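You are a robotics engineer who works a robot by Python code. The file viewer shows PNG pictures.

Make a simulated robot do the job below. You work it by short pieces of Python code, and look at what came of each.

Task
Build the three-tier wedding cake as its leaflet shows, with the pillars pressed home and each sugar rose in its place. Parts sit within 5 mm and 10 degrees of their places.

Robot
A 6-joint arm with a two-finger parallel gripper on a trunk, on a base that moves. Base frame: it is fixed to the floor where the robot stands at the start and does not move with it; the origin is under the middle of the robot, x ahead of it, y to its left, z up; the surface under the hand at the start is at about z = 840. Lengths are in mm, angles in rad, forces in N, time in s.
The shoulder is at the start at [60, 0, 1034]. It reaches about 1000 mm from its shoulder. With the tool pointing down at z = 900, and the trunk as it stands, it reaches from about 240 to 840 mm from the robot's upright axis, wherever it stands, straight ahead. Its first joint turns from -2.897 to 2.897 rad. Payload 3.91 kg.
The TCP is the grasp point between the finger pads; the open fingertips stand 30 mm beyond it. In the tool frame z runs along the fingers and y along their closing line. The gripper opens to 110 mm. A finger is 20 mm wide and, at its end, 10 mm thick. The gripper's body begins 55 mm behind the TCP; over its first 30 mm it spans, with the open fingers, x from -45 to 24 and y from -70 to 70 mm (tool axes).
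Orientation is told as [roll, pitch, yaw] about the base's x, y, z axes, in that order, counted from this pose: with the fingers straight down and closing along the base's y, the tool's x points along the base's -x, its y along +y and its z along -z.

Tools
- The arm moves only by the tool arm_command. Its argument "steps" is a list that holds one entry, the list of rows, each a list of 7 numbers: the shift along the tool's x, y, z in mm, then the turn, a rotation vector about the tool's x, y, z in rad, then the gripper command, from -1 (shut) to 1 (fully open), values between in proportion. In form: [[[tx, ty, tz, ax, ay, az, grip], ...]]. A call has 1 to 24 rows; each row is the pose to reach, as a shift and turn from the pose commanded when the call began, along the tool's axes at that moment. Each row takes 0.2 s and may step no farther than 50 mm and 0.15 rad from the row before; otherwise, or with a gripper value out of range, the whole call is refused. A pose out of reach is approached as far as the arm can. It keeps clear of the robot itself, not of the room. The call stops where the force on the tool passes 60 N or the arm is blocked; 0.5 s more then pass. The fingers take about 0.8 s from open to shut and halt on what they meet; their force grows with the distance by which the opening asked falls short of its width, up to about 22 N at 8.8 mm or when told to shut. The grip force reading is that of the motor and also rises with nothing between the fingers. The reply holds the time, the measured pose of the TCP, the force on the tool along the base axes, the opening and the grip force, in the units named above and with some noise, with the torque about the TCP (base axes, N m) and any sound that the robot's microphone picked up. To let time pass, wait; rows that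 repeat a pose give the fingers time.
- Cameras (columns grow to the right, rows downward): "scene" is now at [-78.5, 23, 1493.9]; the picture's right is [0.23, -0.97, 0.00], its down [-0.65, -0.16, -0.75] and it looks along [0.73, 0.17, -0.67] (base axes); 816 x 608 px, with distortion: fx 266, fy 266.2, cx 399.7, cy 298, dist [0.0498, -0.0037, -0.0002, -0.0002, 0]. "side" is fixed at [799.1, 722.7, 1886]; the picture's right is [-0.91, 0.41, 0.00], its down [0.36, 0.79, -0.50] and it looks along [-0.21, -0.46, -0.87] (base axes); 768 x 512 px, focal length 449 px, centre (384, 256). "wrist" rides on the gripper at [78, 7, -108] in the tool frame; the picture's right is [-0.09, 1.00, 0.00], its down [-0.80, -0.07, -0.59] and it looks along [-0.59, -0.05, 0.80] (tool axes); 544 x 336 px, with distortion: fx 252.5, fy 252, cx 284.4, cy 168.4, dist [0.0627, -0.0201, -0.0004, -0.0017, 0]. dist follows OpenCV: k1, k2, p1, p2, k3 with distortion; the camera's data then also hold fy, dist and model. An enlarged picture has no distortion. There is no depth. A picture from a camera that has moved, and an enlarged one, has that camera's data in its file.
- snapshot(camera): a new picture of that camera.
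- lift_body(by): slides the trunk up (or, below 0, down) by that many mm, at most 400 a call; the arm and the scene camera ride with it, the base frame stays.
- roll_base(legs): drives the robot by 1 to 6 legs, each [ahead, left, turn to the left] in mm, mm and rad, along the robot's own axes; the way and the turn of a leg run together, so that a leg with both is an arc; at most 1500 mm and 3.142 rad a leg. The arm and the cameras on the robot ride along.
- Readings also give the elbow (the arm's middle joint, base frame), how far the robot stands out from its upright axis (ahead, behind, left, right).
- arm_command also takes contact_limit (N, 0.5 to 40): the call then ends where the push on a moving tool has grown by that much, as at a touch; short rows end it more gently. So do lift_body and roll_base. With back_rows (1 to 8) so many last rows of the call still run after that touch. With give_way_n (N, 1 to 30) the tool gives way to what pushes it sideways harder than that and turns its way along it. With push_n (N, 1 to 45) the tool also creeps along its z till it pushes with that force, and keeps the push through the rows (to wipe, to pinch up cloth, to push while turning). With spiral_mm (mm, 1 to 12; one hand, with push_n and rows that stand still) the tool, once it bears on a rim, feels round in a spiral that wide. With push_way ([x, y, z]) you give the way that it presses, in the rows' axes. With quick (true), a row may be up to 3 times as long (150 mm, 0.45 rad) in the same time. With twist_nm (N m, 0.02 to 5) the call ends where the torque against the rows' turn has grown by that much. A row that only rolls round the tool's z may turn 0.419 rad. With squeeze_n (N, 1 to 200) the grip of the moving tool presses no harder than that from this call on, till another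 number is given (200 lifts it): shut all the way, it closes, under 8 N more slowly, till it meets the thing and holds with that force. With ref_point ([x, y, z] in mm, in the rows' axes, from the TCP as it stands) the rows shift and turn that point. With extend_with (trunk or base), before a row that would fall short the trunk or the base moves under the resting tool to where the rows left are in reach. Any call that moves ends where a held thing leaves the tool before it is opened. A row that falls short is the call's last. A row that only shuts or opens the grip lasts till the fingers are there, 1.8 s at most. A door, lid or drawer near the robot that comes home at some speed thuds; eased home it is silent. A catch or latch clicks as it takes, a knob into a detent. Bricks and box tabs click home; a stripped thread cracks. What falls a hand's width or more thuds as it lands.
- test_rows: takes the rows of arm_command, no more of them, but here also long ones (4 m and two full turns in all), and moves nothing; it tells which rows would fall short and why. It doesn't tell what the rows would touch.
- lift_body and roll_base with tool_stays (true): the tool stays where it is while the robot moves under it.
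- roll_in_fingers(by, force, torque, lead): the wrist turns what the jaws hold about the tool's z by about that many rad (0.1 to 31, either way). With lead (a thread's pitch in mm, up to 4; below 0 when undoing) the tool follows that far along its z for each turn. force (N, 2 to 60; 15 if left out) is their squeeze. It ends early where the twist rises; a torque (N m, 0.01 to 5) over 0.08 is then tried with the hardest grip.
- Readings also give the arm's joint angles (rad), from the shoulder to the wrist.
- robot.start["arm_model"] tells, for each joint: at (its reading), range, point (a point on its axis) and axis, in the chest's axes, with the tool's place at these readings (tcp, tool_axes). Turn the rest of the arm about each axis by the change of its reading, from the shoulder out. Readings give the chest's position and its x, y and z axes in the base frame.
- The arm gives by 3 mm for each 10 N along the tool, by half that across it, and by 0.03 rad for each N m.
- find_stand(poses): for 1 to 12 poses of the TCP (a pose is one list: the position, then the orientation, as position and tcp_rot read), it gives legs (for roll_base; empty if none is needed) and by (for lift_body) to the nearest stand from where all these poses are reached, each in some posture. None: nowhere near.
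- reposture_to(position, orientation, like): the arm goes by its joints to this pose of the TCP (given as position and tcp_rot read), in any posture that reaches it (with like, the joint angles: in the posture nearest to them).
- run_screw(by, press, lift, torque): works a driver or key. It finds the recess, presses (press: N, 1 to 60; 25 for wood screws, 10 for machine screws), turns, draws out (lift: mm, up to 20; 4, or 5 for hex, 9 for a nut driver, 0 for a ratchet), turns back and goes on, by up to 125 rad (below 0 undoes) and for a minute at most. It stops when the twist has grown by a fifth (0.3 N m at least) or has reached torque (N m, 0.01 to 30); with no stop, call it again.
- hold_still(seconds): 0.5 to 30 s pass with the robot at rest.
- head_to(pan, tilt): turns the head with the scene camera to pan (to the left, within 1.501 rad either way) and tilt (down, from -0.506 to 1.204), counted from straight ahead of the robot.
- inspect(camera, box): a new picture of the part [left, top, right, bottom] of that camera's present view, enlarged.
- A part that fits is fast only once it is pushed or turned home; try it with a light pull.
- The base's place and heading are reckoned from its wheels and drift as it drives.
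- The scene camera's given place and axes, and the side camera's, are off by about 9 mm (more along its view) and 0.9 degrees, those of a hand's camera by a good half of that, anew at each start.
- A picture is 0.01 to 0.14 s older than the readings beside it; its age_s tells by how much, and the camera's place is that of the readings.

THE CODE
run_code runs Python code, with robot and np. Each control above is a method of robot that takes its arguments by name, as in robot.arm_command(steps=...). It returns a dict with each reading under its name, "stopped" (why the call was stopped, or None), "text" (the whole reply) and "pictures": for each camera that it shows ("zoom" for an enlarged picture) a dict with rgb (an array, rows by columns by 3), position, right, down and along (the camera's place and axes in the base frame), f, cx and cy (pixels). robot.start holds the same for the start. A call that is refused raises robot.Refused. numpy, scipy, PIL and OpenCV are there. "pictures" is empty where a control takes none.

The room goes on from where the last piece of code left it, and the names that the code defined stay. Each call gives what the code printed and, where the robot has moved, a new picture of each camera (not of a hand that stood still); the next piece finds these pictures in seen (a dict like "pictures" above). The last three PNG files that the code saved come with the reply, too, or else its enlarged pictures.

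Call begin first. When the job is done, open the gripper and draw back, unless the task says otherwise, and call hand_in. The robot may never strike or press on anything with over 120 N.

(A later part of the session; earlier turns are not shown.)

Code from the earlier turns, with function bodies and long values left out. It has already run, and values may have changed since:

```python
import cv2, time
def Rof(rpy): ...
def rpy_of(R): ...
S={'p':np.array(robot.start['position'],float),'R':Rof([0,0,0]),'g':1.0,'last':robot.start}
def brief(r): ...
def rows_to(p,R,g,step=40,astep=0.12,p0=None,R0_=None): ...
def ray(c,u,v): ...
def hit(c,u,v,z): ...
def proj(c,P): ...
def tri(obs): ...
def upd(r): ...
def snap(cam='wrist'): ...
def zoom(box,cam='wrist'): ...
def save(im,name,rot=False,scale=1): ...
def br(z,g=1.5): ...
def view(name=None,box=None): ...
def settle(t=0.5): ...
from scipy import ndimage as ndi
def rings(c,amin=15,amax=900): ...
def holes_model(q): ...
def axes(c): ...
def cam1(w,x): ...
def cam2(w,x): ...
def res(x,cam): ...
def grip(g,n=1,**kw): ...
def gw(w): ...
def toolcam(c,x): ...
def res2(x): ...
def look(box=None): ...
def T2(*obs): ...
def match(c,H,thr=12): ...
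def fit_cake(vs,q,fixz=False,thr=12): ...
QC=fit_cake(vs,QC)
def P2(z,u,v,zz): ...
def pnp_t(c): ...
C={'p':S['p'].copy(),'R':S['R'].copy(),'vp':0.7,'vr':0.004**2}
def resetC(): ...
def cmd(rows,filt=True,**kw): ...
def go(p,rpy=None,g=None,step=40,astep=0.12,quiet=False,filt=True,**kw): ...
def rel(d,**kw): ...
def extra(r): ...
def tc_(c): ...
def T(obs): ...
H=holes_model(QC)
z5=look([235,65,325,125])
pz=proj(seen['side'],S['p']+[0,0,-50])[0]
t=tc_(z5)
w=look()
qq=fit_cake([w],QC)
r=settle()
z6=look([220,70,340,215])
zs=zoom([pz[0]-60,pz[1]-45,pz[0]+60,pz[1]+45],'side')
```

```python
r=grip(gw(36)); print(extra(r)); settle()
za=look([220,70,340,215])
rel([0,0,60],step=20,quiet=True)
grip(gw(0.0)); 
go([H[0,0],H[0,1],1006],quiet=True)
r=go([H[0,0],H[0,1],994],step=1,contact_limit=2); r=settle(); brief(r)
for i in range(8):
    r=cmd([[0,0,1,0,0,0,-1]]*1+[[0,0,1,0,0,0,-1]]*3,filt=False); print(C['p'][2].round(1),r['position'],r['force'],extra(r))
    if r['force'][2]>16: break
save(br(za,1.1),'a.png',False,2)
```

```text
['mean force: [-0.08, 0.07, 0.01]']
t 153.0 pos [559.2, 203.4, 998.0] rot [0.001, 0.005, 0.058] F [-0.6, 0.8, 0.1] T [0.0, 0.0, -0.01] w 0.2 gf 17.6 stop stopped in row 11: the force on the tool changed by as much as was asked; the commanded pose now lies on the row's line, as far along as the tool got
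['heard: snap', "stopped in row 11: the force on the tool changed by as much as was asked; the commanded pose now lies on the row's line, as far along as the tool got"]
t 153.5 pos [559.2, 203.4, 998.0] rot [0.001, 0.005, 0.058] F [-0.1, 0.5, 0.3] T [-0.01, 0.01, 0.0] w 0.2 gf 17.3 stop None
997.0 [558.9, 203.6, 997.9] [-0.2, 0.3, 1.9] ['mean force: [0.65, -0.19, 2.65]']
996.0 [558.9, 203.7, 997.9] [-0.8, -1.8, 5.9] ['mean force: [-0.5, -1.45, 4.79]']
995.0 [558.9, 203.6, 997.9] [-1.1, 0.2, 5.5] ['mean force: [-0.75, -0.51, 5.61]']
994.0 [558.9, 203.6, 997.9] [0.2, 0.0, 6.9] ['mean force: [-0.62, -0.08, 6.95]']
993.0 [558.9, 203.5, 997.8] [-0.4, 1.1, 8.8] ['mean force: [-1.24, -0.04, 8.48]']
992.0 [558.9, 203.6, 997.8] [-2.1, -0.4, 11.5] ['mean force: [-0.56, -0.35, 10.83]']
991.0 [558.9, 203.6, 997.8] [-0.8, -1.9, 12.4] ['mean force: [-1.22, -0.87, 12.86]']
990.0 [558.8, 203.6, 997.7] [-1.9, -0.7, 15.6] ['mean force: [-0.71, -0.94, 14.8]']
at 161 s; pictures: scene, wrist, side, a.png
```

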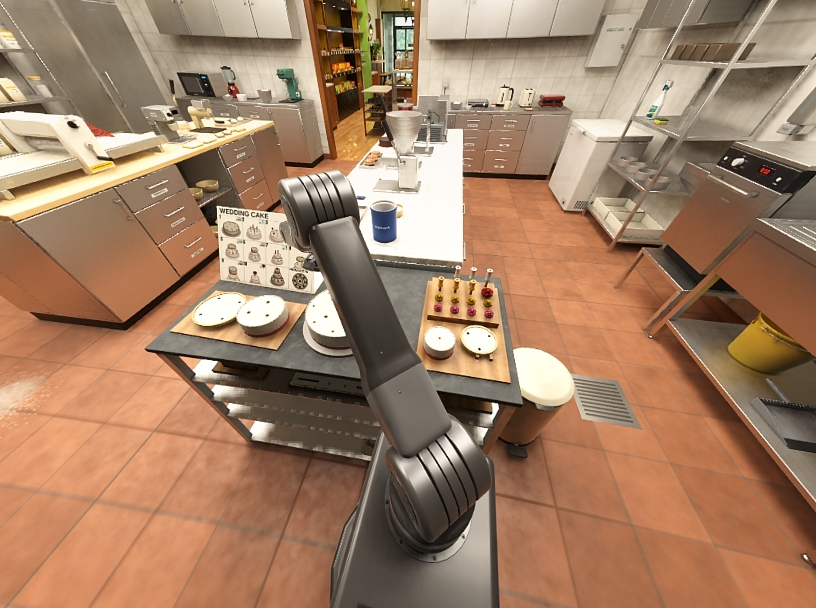

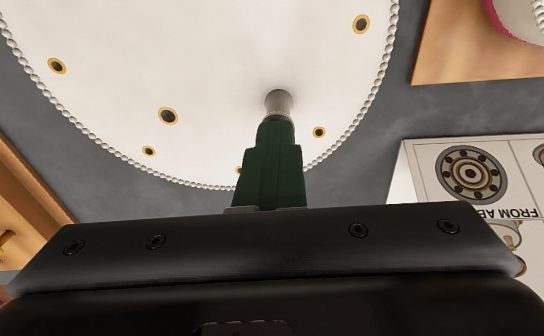

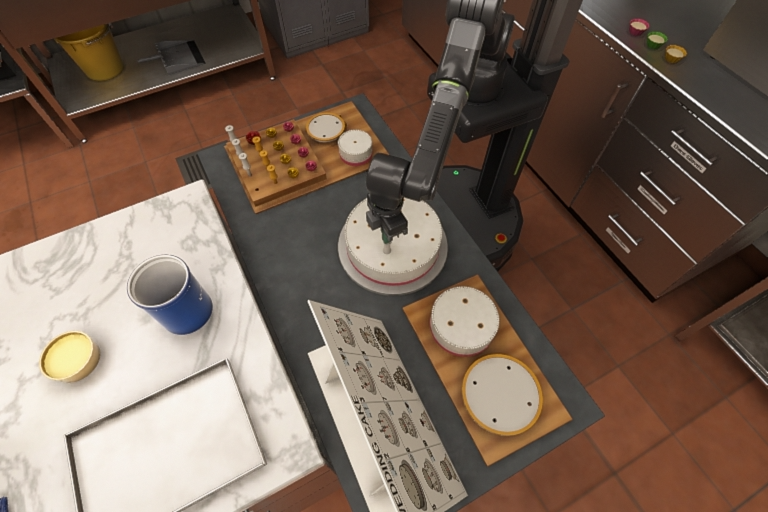

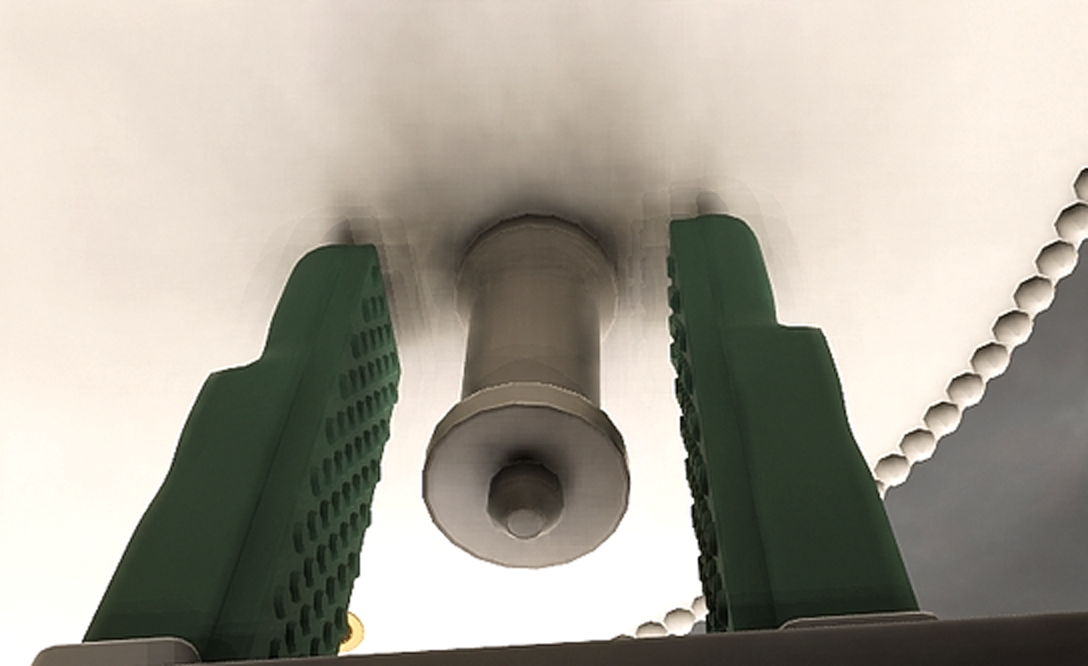

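```python
go([H[0,0],H[0,1],1010],quiet=True); grip(gw(36))
go([H[0,0],H[0,1],958],step=15,quiet=True,contact_limit=4)
za=look([220,70,340,215])
r=grip(-1); r=settle(); brief(r)
r=rel([0,0,5],step=0.5,contact_limit=3); r=settle(); brief(r)
grip(gw(36)); settle(); 
zb=look([220,70,340,215])
rel([0,0,90],step=25,quiet=True)
save(np.vstack([br(za,1.1),br(zb,1.1)]),'a.png',False,1.5)
```

```text
t 165.8 pos [556.5, 204.5, 959.2] rot [-0.001, -0.003, 0.057] F [1.1, 0.9, 0.6] T [0.03, -0.01, 0.0] w 20.8 gf 21.9 stop None
t 167.5 pos [556.5, 204.5, 959.2] rot [-0.001, -0.001, 0.057] F [-1.2, 2.3, 0.7] T [0.01, 0.02, -0.02] w 20.8 gf 21.4 stop stopped in row 6: the force on the tool changed by as much as was asked; the commanded pose now lies on the row's line, as far along as the tool got
["stopped in row 6: the force on the tool changed by as much as was asked; the commanded pose now lies on the row's line, as far along as the tool got"]
t 168.0 pos [556.5, 204.5, 959.2] rot [-0.001, -0.001, 0.057] F [-1.9, 0.9, 0.2] T [0.01, 0.01, -0.02] w 20.8 gf 22.5 stop None
at 170 s; pictures: scene, wrist, side, a.png
```

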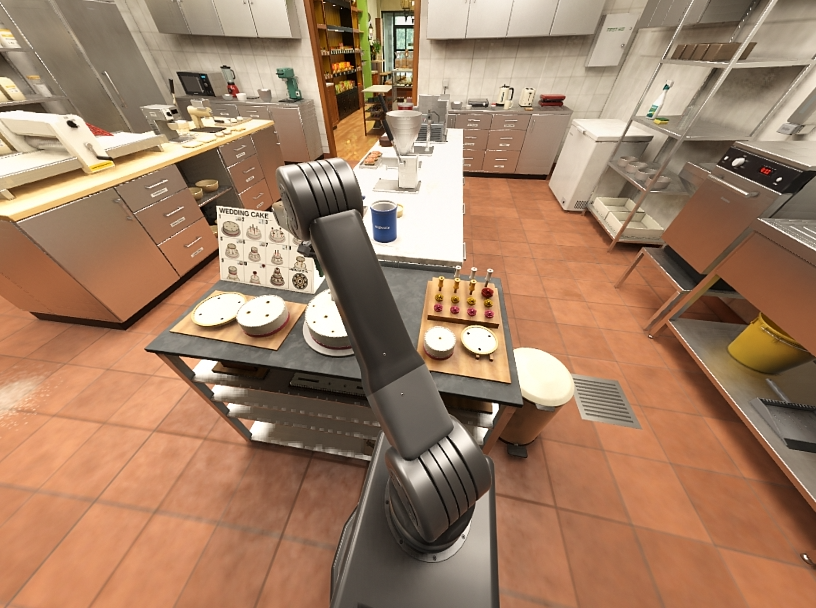

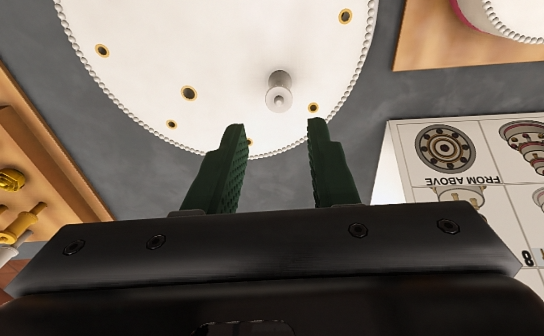

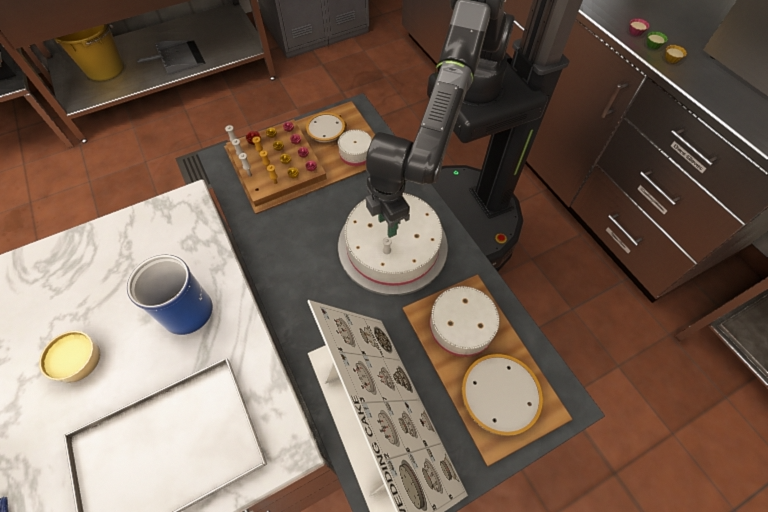

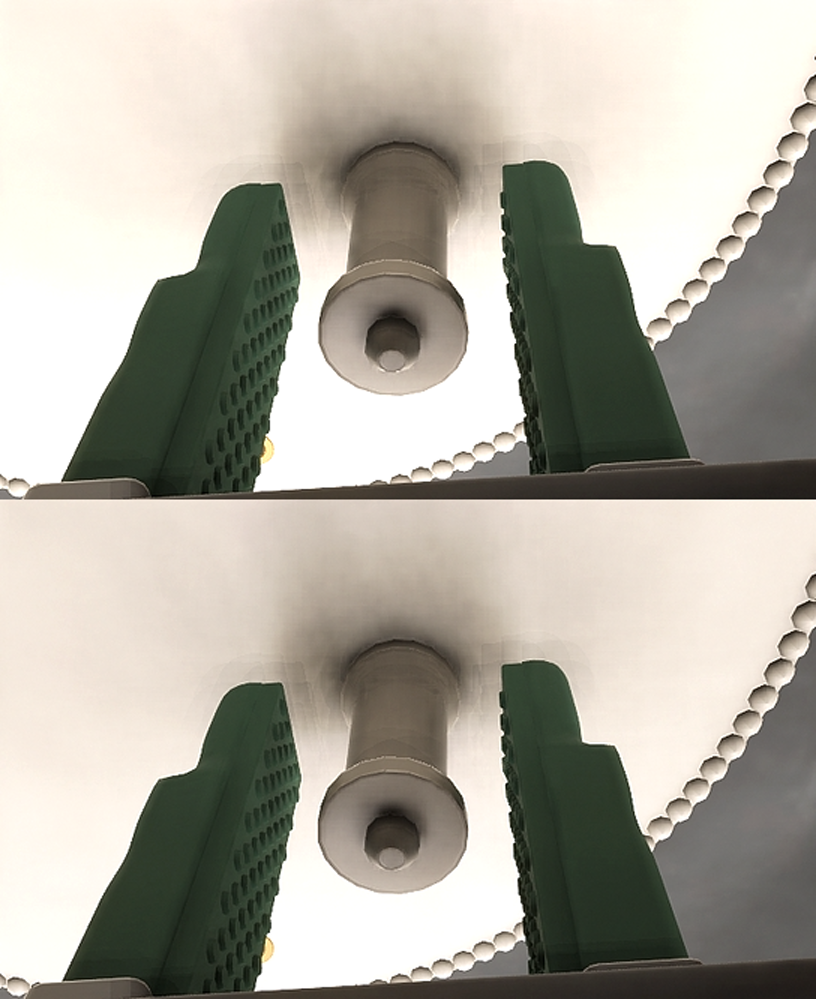

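```python
YW=0.06
def pick_pillar(xy,zg=941,zh=1000,ztr=1060):
    go([720,xy[1]+20,ztr],[0,0,YW],gw(42),quiet=True)
    go([xy[0],xy[1],zh],quiet=True)
    r=go([xy[0],xy[1],zg],step=15,contact_limit=5,quiet=True)
    assert not r['stopped']
    r=grip(-1); r=settle(); brief(r)
    assert 18<r['gripper_width']<24
    r=rel([0,0,45],step=8,contact_limit=8,quiet=True)
    assert not r['stopped']
    r=rel([0,0,30],step=15,quiet=True)
    go([740,xy[1]+30,ztr+15],quiet=True)
def hover(i,z=1019,ztr=1075,yaw=YW):
    global qq
    H=holes_model(QC)
    go([H[i,0],H[i,1],ztr],[0,0,yaw],quiet=True)
    go([H[i,0]-1,H[i,1],z],step=15,quiet=True); settle()
    w=look(); qq=fit_cake([w],QC,fixz=True)
    z6=look([235,65,325,125]); pz=proj(seen['side'],H[i])[0]; zs=zoom([pz[0]-36,pz[1]-32,pz[0]+36,pz[1]+16],'side')
    save(br(z6,1.1),'a.png',False,2); save(zs,'b.png')
    print('hole in tool',S['R'].T@(holes_model(qq)[i]-S['p']))
    return z6
pick_pillar([805.5,-215.1]); z6=hover(3)
```

```text
t 179.2 pos [805.0, -214.8, 938.8] rot [0.006, 0.006, 0.066] F [0.6, -0.8, 0.0] T [-0.05, -0.05, -0.01] w 21.0 gf 21.9 stop None
cake [518.605 155.92  918.717   0.883] rms 0.97 [2]
hole in tool [-0.4612  0.7434 99.9812]
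at 188 s; pictures: scene, wrist, side, a.png, b.png
```

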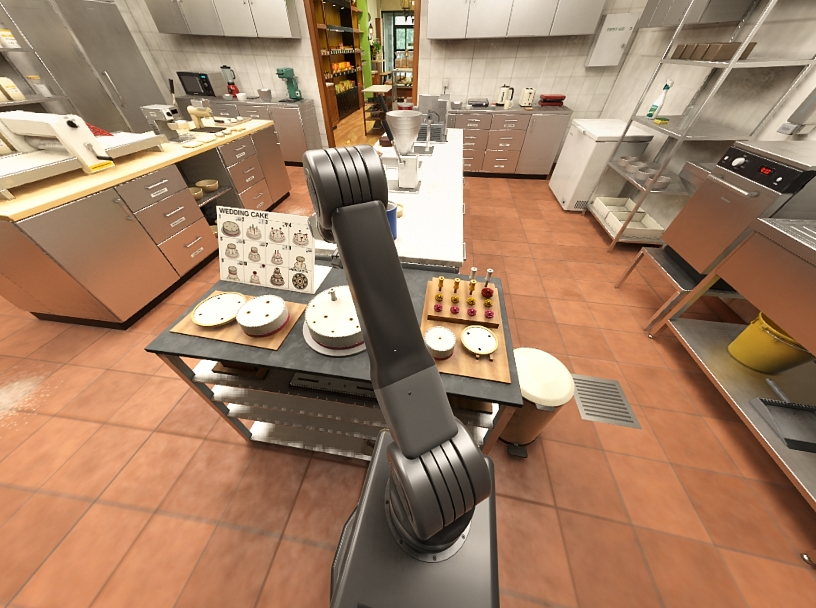

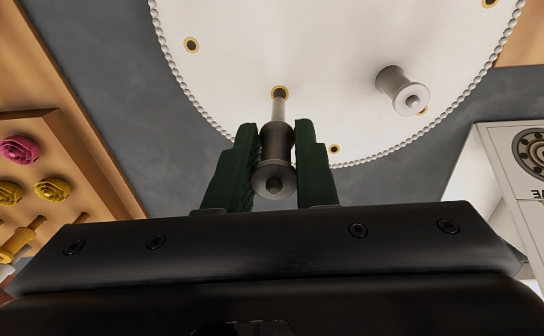

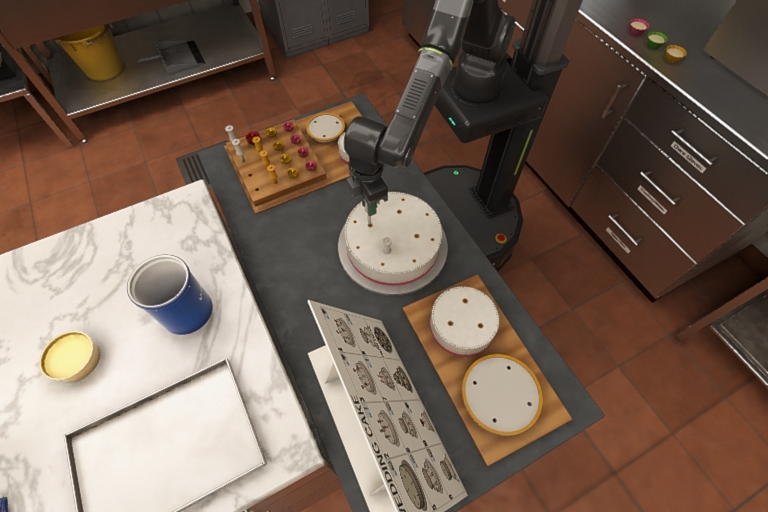

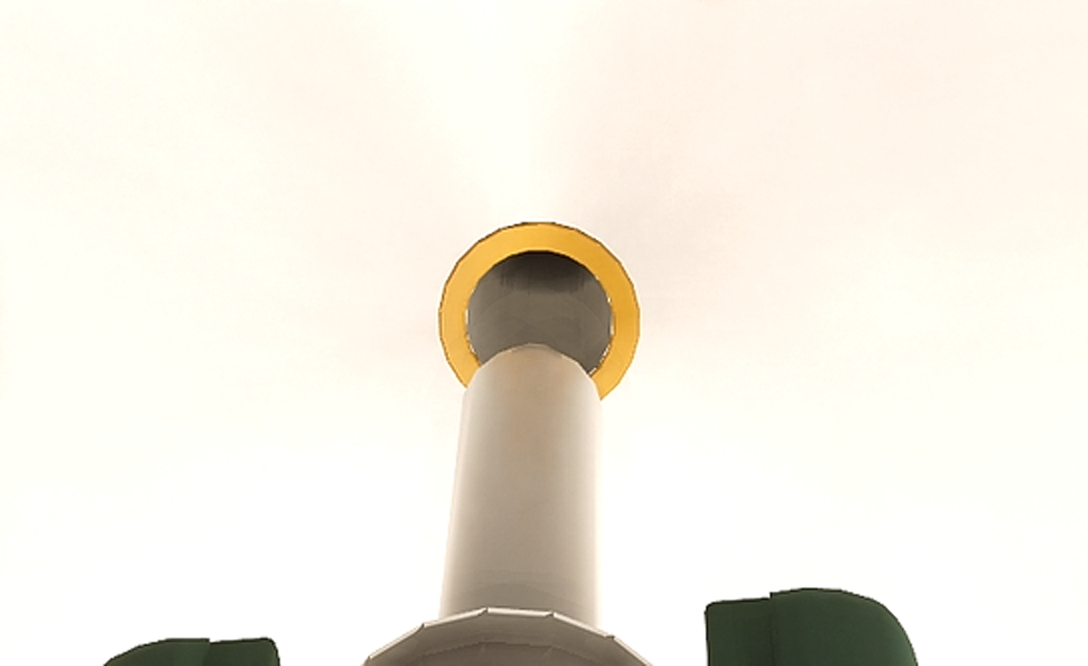

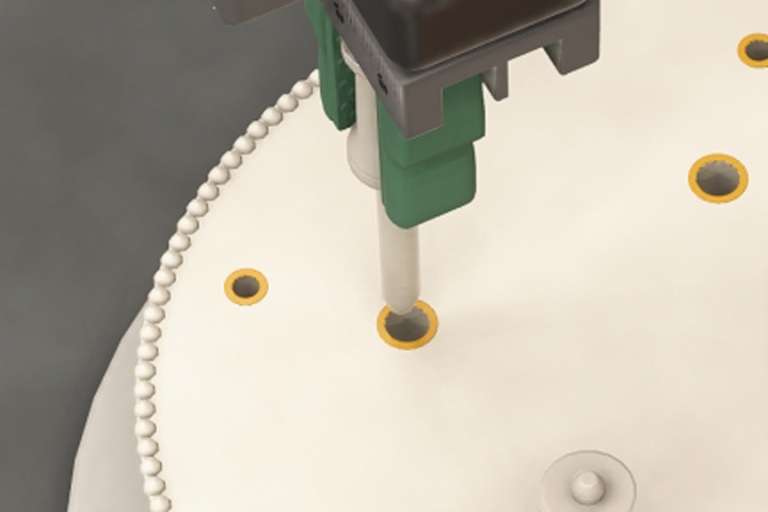

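```python
def align(z,tip,hole,ztip=85,zh=None):
    zh=QC[2] if zh is None else zh
    pt=P2(tc_(z),tip[0],tip[1],ztip); Pt=z['p']+z['R']@pt; Ph=P2(z,hole[0],hole[1],zh)
    d=Ph-Pt; print('tip',pt.round(1),'shift',d.round(1)); return np.array([d[0],d[1],0])
def press(xy,ztop,F=10):
    grip(-1)
    go([xy[0],xy[1],ztop+6],quiet=True)
    r=go([xy[0],xy[1],ztop-12],step=1,contact_limit=F,quiet=True); print('press at',r['position'],extra(r)[:-1])
    go([xy[0],xy[1],ztop+50],step=25,quiet=True)
def insert_pillar(d,zend=953,xy=None,ztop=998):
    rel(d,quiet=True)
    r=go(C['p']*[1,1,0]+[0,0,zend],step=3,contact_limit=5); 
    assert not r['stopped']
    p=C['p'].copy()
    r=grip(gw(36)); print(extra(r))
    rel([0,0,60],step=20,quiet=True)
    press(p+[1,0,0],ztop)
insert_pillar(align(z6,(532,411),(539,321)))
pick_pillar([808.5,-274.5]); z6=hover(1)
```

```text
tip [-1.4 -0.1 85. ] shift [ -1.    0.2 -15. ]
t 192.8 pos [565.8, 115.7, 954.1] rot [0.002, 0.001, 0.06] F [1.5, 2.5, 1.3] T [0.11, -0.11, 0.02] w 21.0 gf 22.2 stop None
['mean force: [1.41, 0.95, 0.89]']
t 198.9 pos [565.1, 116.2, 998.7] rot [-0.001, -0.001, 0.061] F [0.0, 0.2, 1.0] T [0.03, -0.01, 0.0] w 0.1 gf 17.4 stop stopped in row 12: the force on the tool changed by as much as was asked; the commanded pose now lies on the row's line, as far along as the tool got
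['heard: snap', "stopped in row 12: the force on the tool changed by as much as was asked; the commanded pose now lies on the row's line, as far along as the tool got"]
press at [565.1, 116.2, 998.7] ['heard: snap']
t 208.6 pos [810.1, -274.8, 940.8] rot [0.003, -0.001, 0.058] F [-0.6, -0.1, -0.7] T [0.03, 0.04, -0.02] w 20.9 gf 21.9 stop None
cake [519.321 154.8   918.701   0.884] rms 0.08 [6]
hole in tool [ -1.6748   0.207  100.4014]
at 218 s; pictures: scene, wrist, side, a.png, b.png
```

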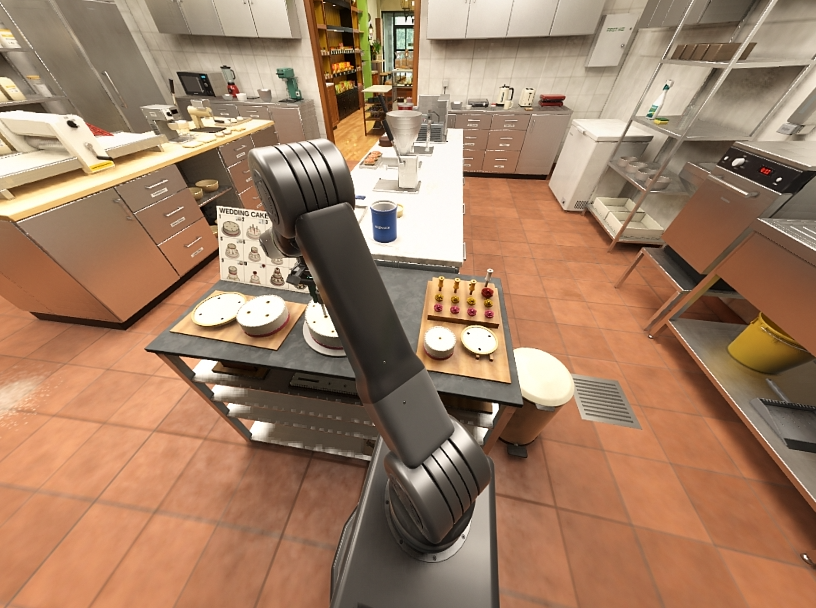

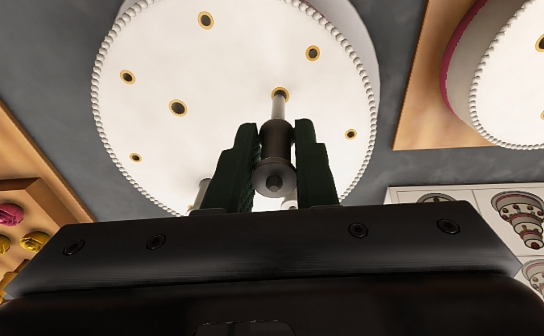

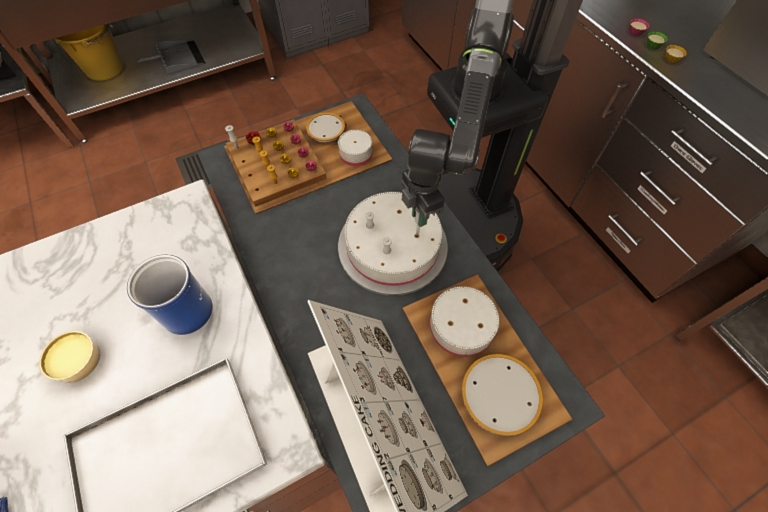

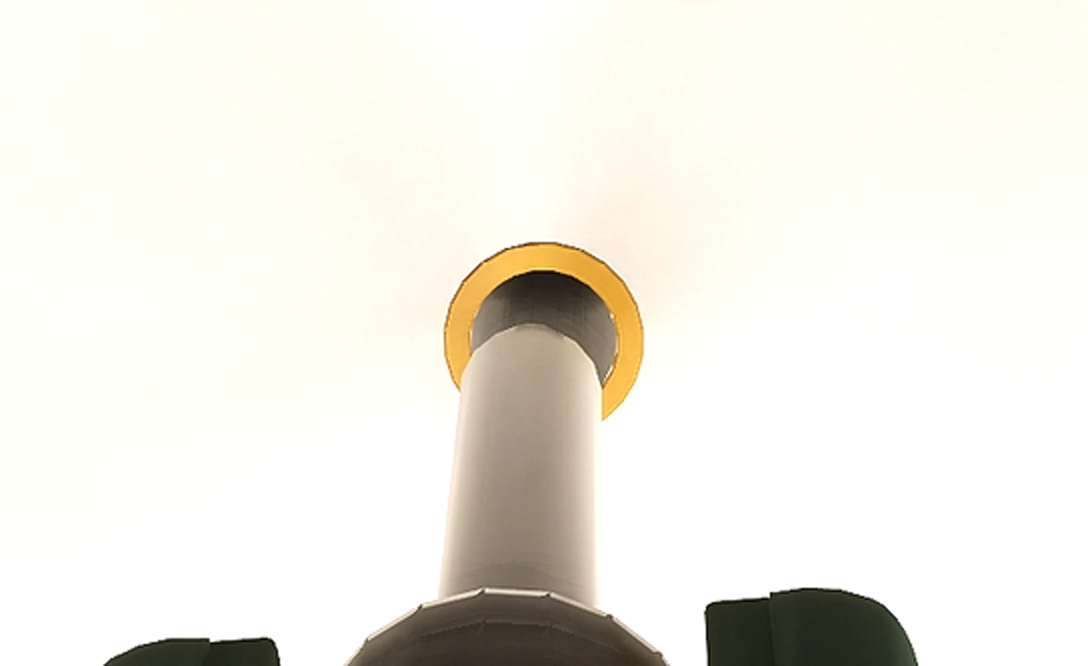

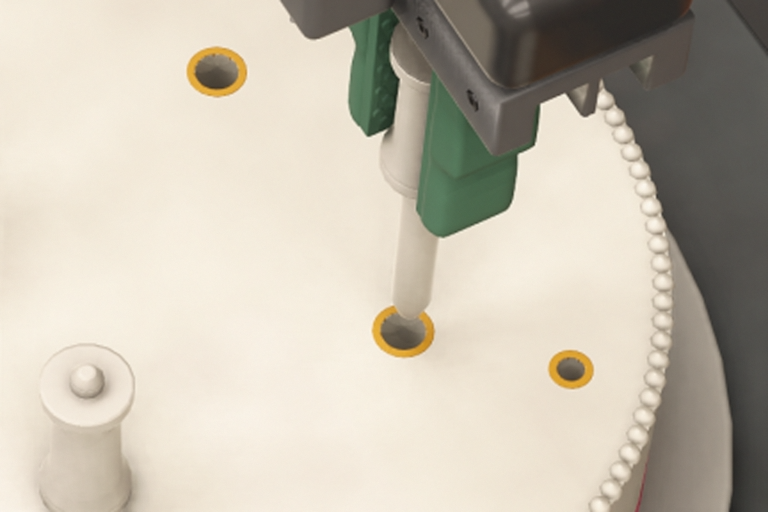

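```python
insert_pillar(align(z6,(531,391),(543,341)))
pick_pillar([812.3,-334]); z6=hover(2)
```

```text
tip [ 0.1  0.  85. ] shift [  2.2   0.5 -15.4]
t 223.1 pos [470.1, 196.7, 952.9] rot [0.001, -0.001, 0.058] F [-0.2, -0.8, 0.1] T [-0.04, -0.04, 0.03] w 20.9 gf 22.5 stop None
['mean force: [-0.18, 0.09, -0.51]']
t 229.5 pos [472.7, 195.2, 998.8] rot [-0.001, -0.001, 0.059] F [-0.3, 0.4, 0.2] T [0.02, -0.01, 0.01] w 0.0 gf 17.2 stop stopped in row 12: the force on the tool changed by as much as was asked; the commanded pose now lies on the row's line, as far along as the tool got
['heard: snap', "stopped in row 12: the force on the tool changed by as much as was asked; the commanded pose now lies on the row's line, as far along as the tool got"]
press at [472.7, 195.2, 998.8] ['heard: snap']
t 240.0 pos [814.6, -333.9, 940.0] rot [0.005, -0.002, 0.061] F [0.4, -0.2, 0.1] T [-0.02, 0.0, 0.01] w 21.1 gf 21.8 stop None
cake [518.106 155.693 918.698   0.885] rms 0.13 [3]
hole in tool [-1.1098  1.2424 99.7975]
at 250 s; pictures: scene, wrist, side, a.png, b.png
```

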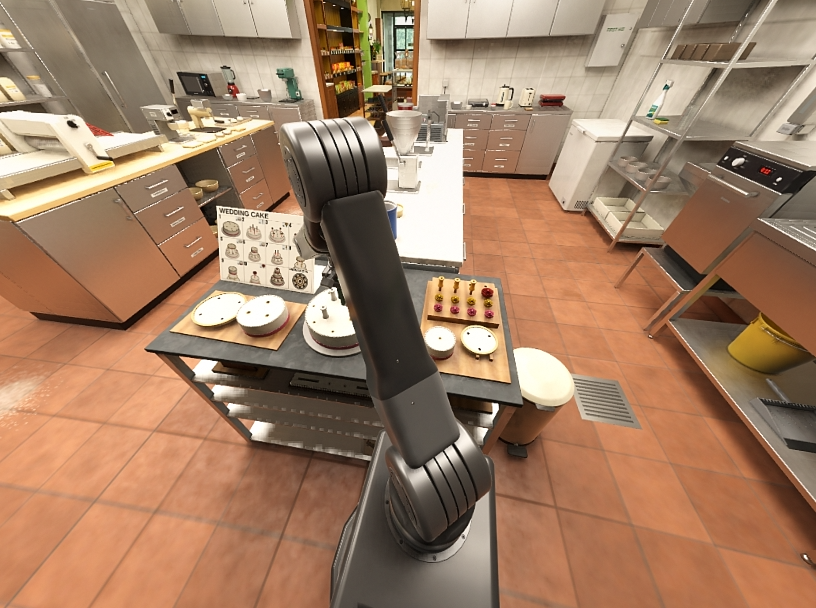

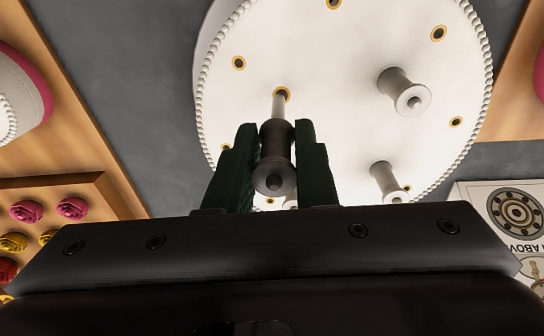

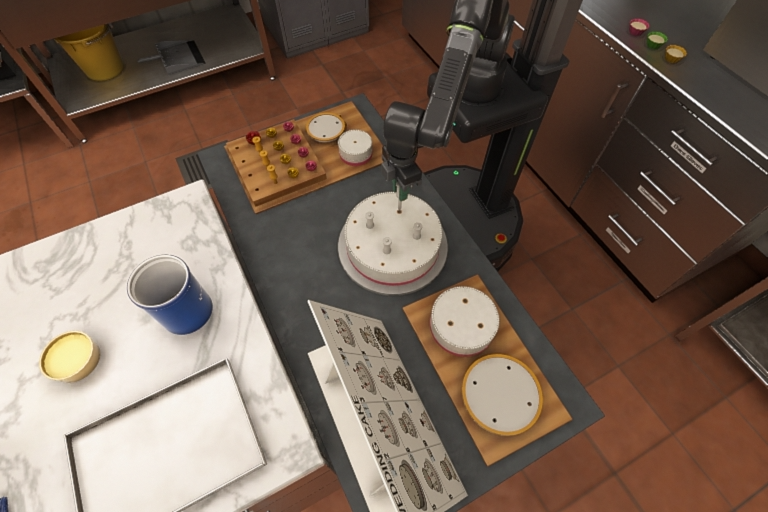

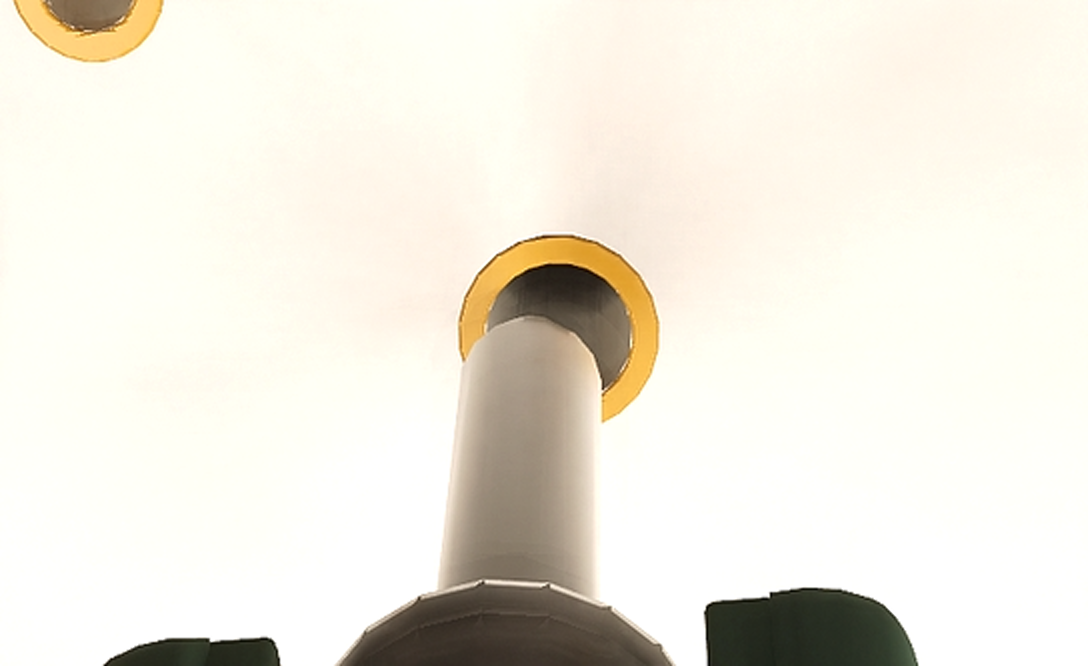

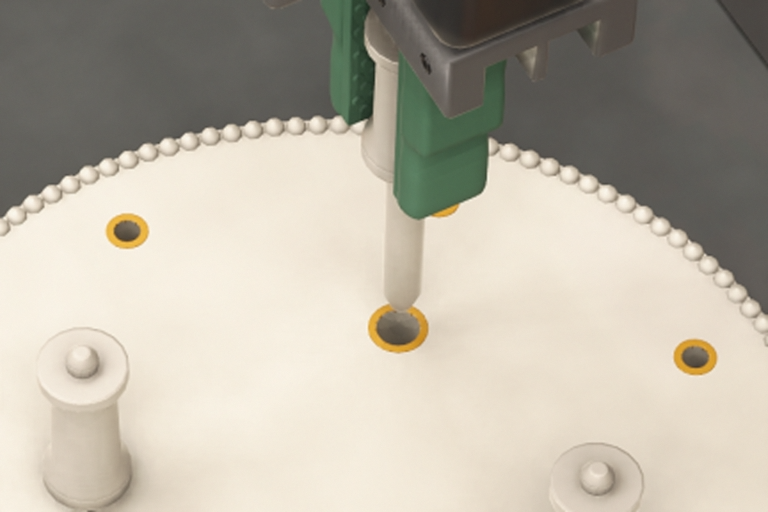

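```python
insert_pillar(align(z6,(532,384),(559,335)))
go([600,-100,1060],[0,0,YW],gw(50),quiet=True)
go([691.7,-162.9,975],quiet=True); settle()
za=look([215,50,345,130]); 
go([640,-162.9,975],[0,-0.3,YW],quiet=True); settle()
zb=look([215,50,345,130]); 
save(np.vstack([za['rgb'],zb['rgb']]),'a.png',False,2)
zs=zoom([245,130,335,190],'side'); save(zs,'b.png')
```

```text
tip [ 0.6  0.1 85. ] shift [  2.    1.6 -14.8]
t 254.8 pos [481.2, 107.0, 951.9] rot [0.0, 0.008, 0.057] F [-2.8, 0.1, 1.1] T [0.0, 0.08, 0.04] w 21.1 gf 21.9 stop None
['mean force: [-1.4, 0.02, 0.35]']
t 260.8 pos [483.5, 107.3, 998.5] rot [-0.002, 0.0, 0.059] F [-0.1, 0.1, 0.2] T [-0.02, 0.01, 0.03] w 0.0 gf 17.0 stop stopped in row 11: the force on the tool changed by as much as was asked; the commanded pose now lies on the row's line, as far along as the tool got
['heard: snap', "stopped in row 11: the force on the tool changed by as much as was asked; the commanded pose now lies on the row's line, as far along as the tool got"]
press at [483.5, 107.3, 998.5] ['heard: snap']
at 267 s; pictures: scene, wrist, side, a.png, b.png
```

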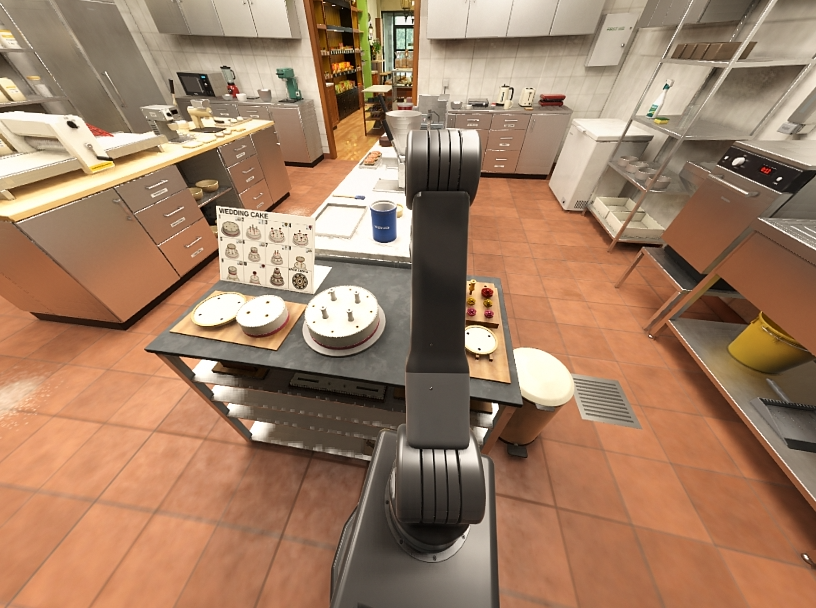

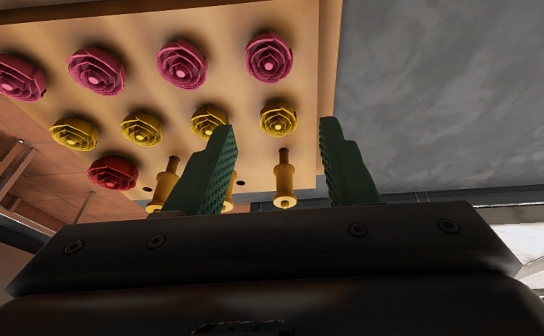

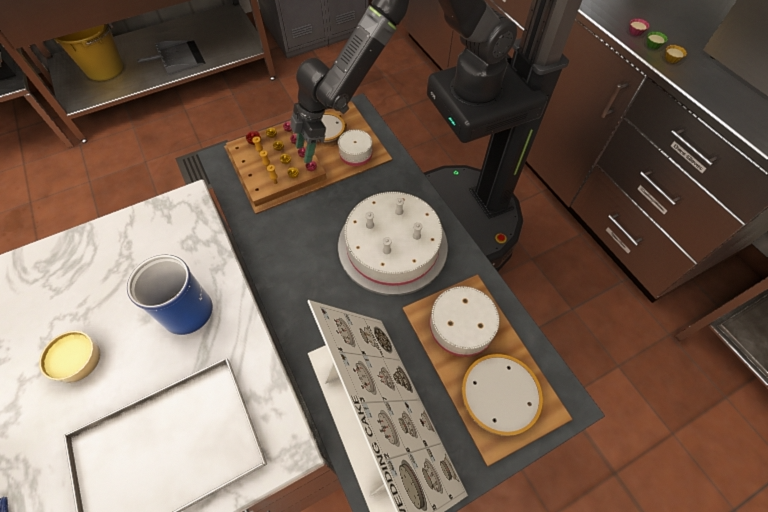

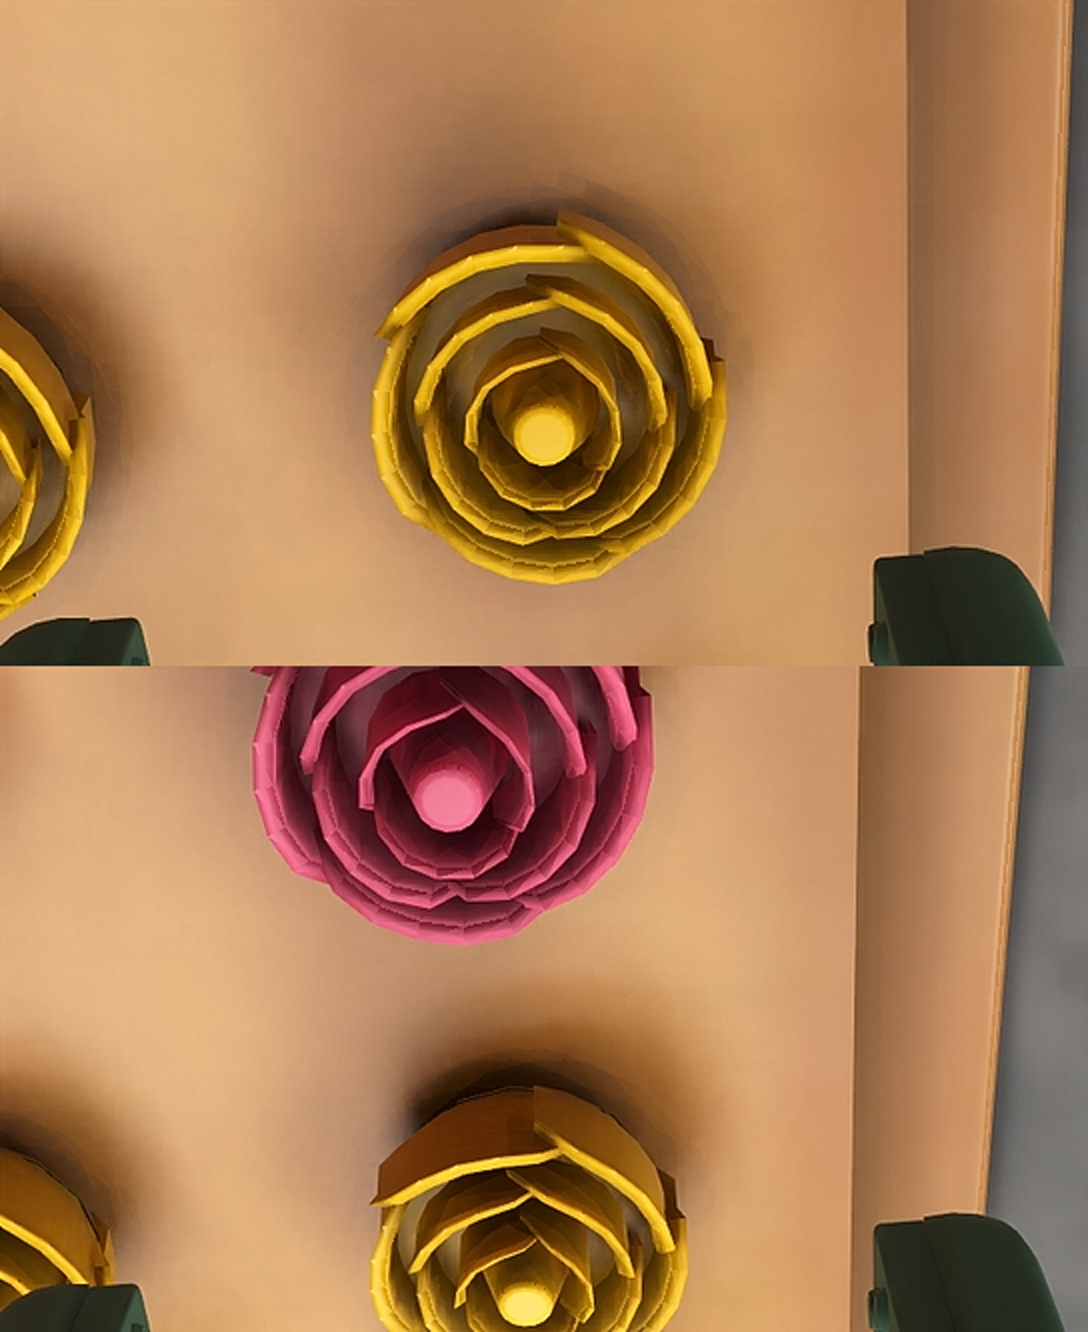

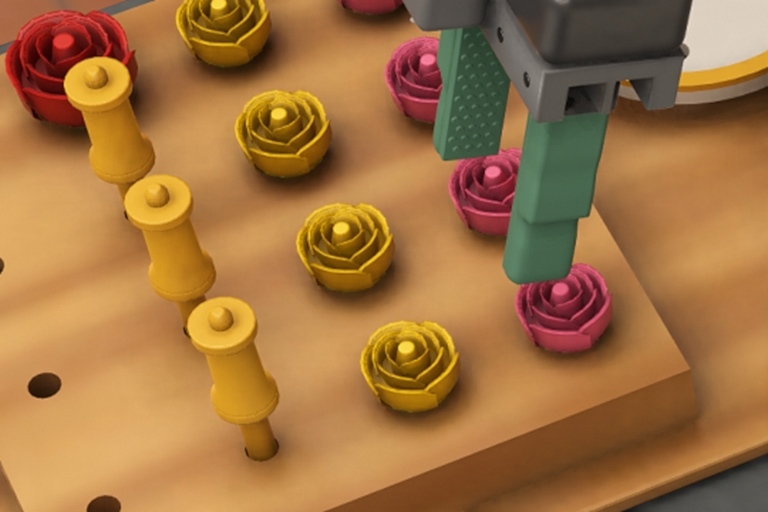

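```python
print(T([(za,544,437),(zb,526,1306-666)]))
def bud(c,P,rad=2.3,search=7,dbg=False):
    uv=proj(c,P)[0]; depth=(np.array(P)-c['position'])@c['along']; k=c['f']/depth
    g=c['rgb'].astype(np.float32); g=g[...,0]*0.5+g[...,1]*0.5
    R=int(rad*k*1.9)+1; yy,xx=np.mgrid[-R:R+1,-R:R+1]; rr=np.hypot(xx,yy)/(rad*k)
    a=(rr<0.95).astype(np.float32); b=((rr>1.1)&(rr<1.7)).astype(np.float32)
    sc=cv2.filter2D(g,-1,a/a.sum()-b/b.sum())
    Y,X=np.indices(g.shape); sc[np.hypot(X-uv[0],Y-uv[1])>search*k]=-1e3
    v,u=np.unravel_index(sc.argmax(),sc.shape)
    val=np.median(g[v-3:v+4,u-3:u+4]); out=np.median(g[(np.hypot(X-u,Y-v)>1.2*rad*k)&(np.hypot(X-u,Y-v)<1.7*rad*k)])
    m=(g>val-0.3*(val-out))&(np.hypot(X-u,Y-v)<1.5*rad*k)
    lab,n=ndi.label(m); m=lab==lab[v,u]
    u2,v2=X[m].mean(),Y[m].mean()
    if dbg: print('bud',u,v,round(u2,1),round(v2,1),'r mm',round(np.sqrt(m.sum()/np.pi)/k,2),'contrast',round(val-out))
    return u2,v2
ZB=897.8
u,v=bud(za,[691.7,-162.9,ZB],dbg=True); Pb=hit(za,u,v,ZB); print(Pb)
go([Pb[0],Pb[1],960],[0,0,YW],gw(45),quiet=True); settle()
zc=look([215,60,345,140]); u,v=bud(zc,Pb,dbg=True); Pb2=hit(zc,u,v,ZB); print(Pb2,S['p'],C['p'])
Pb=(Pb+Pb2+C['p']-S['p'])/2
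r=go([Pb[0],Pb[1],912],step=10,contact_limit=3); settle()
zd=look([215,80,345,160])
r=grip(-1,squeeze_n=5); print(extra(r)); r=settle(); brief(r)
ze=look([215,80,345,160])
save(np.vstack([br(zd),br(ze)]),'a.png',False,2)
```

```text
(array([ 691.6308, -162.1782,  894.9283]), [0.24, 0.24])
bud 272 219 271.9 218.0 r mm 2.62 contrast 148
[ 690.4311 -161.7978  897.8   ]
bud 259 218 258.4 217.9 r mm 2.57 contrast 134
[ 688.668  -163.1776  897.8   ] [ 689.8 -162.5  957.9] [ 690.144  -162.0491  959.4152]
t 270.9 pos [690.5, -163.2, 912.4] rot [0.004, 0.003, 0.063] F [-0.3, 0.2, 0.9] T [-0.01, 0.0, 0.01] w 44.5 gf 0.1 stop None
['mean force: [0.0, 0.0, 0.08]']
t 273.5 pos [690.6, -162.7, 912.7] rot [0.002, 0.001, 0.063] F [0.3, -0.7, 0.0] T [0.04, 0.0, 0.0] w 31.7 gf 3.7 stop None
at 274 s; pictures: scene, wrist, side, a.png
```

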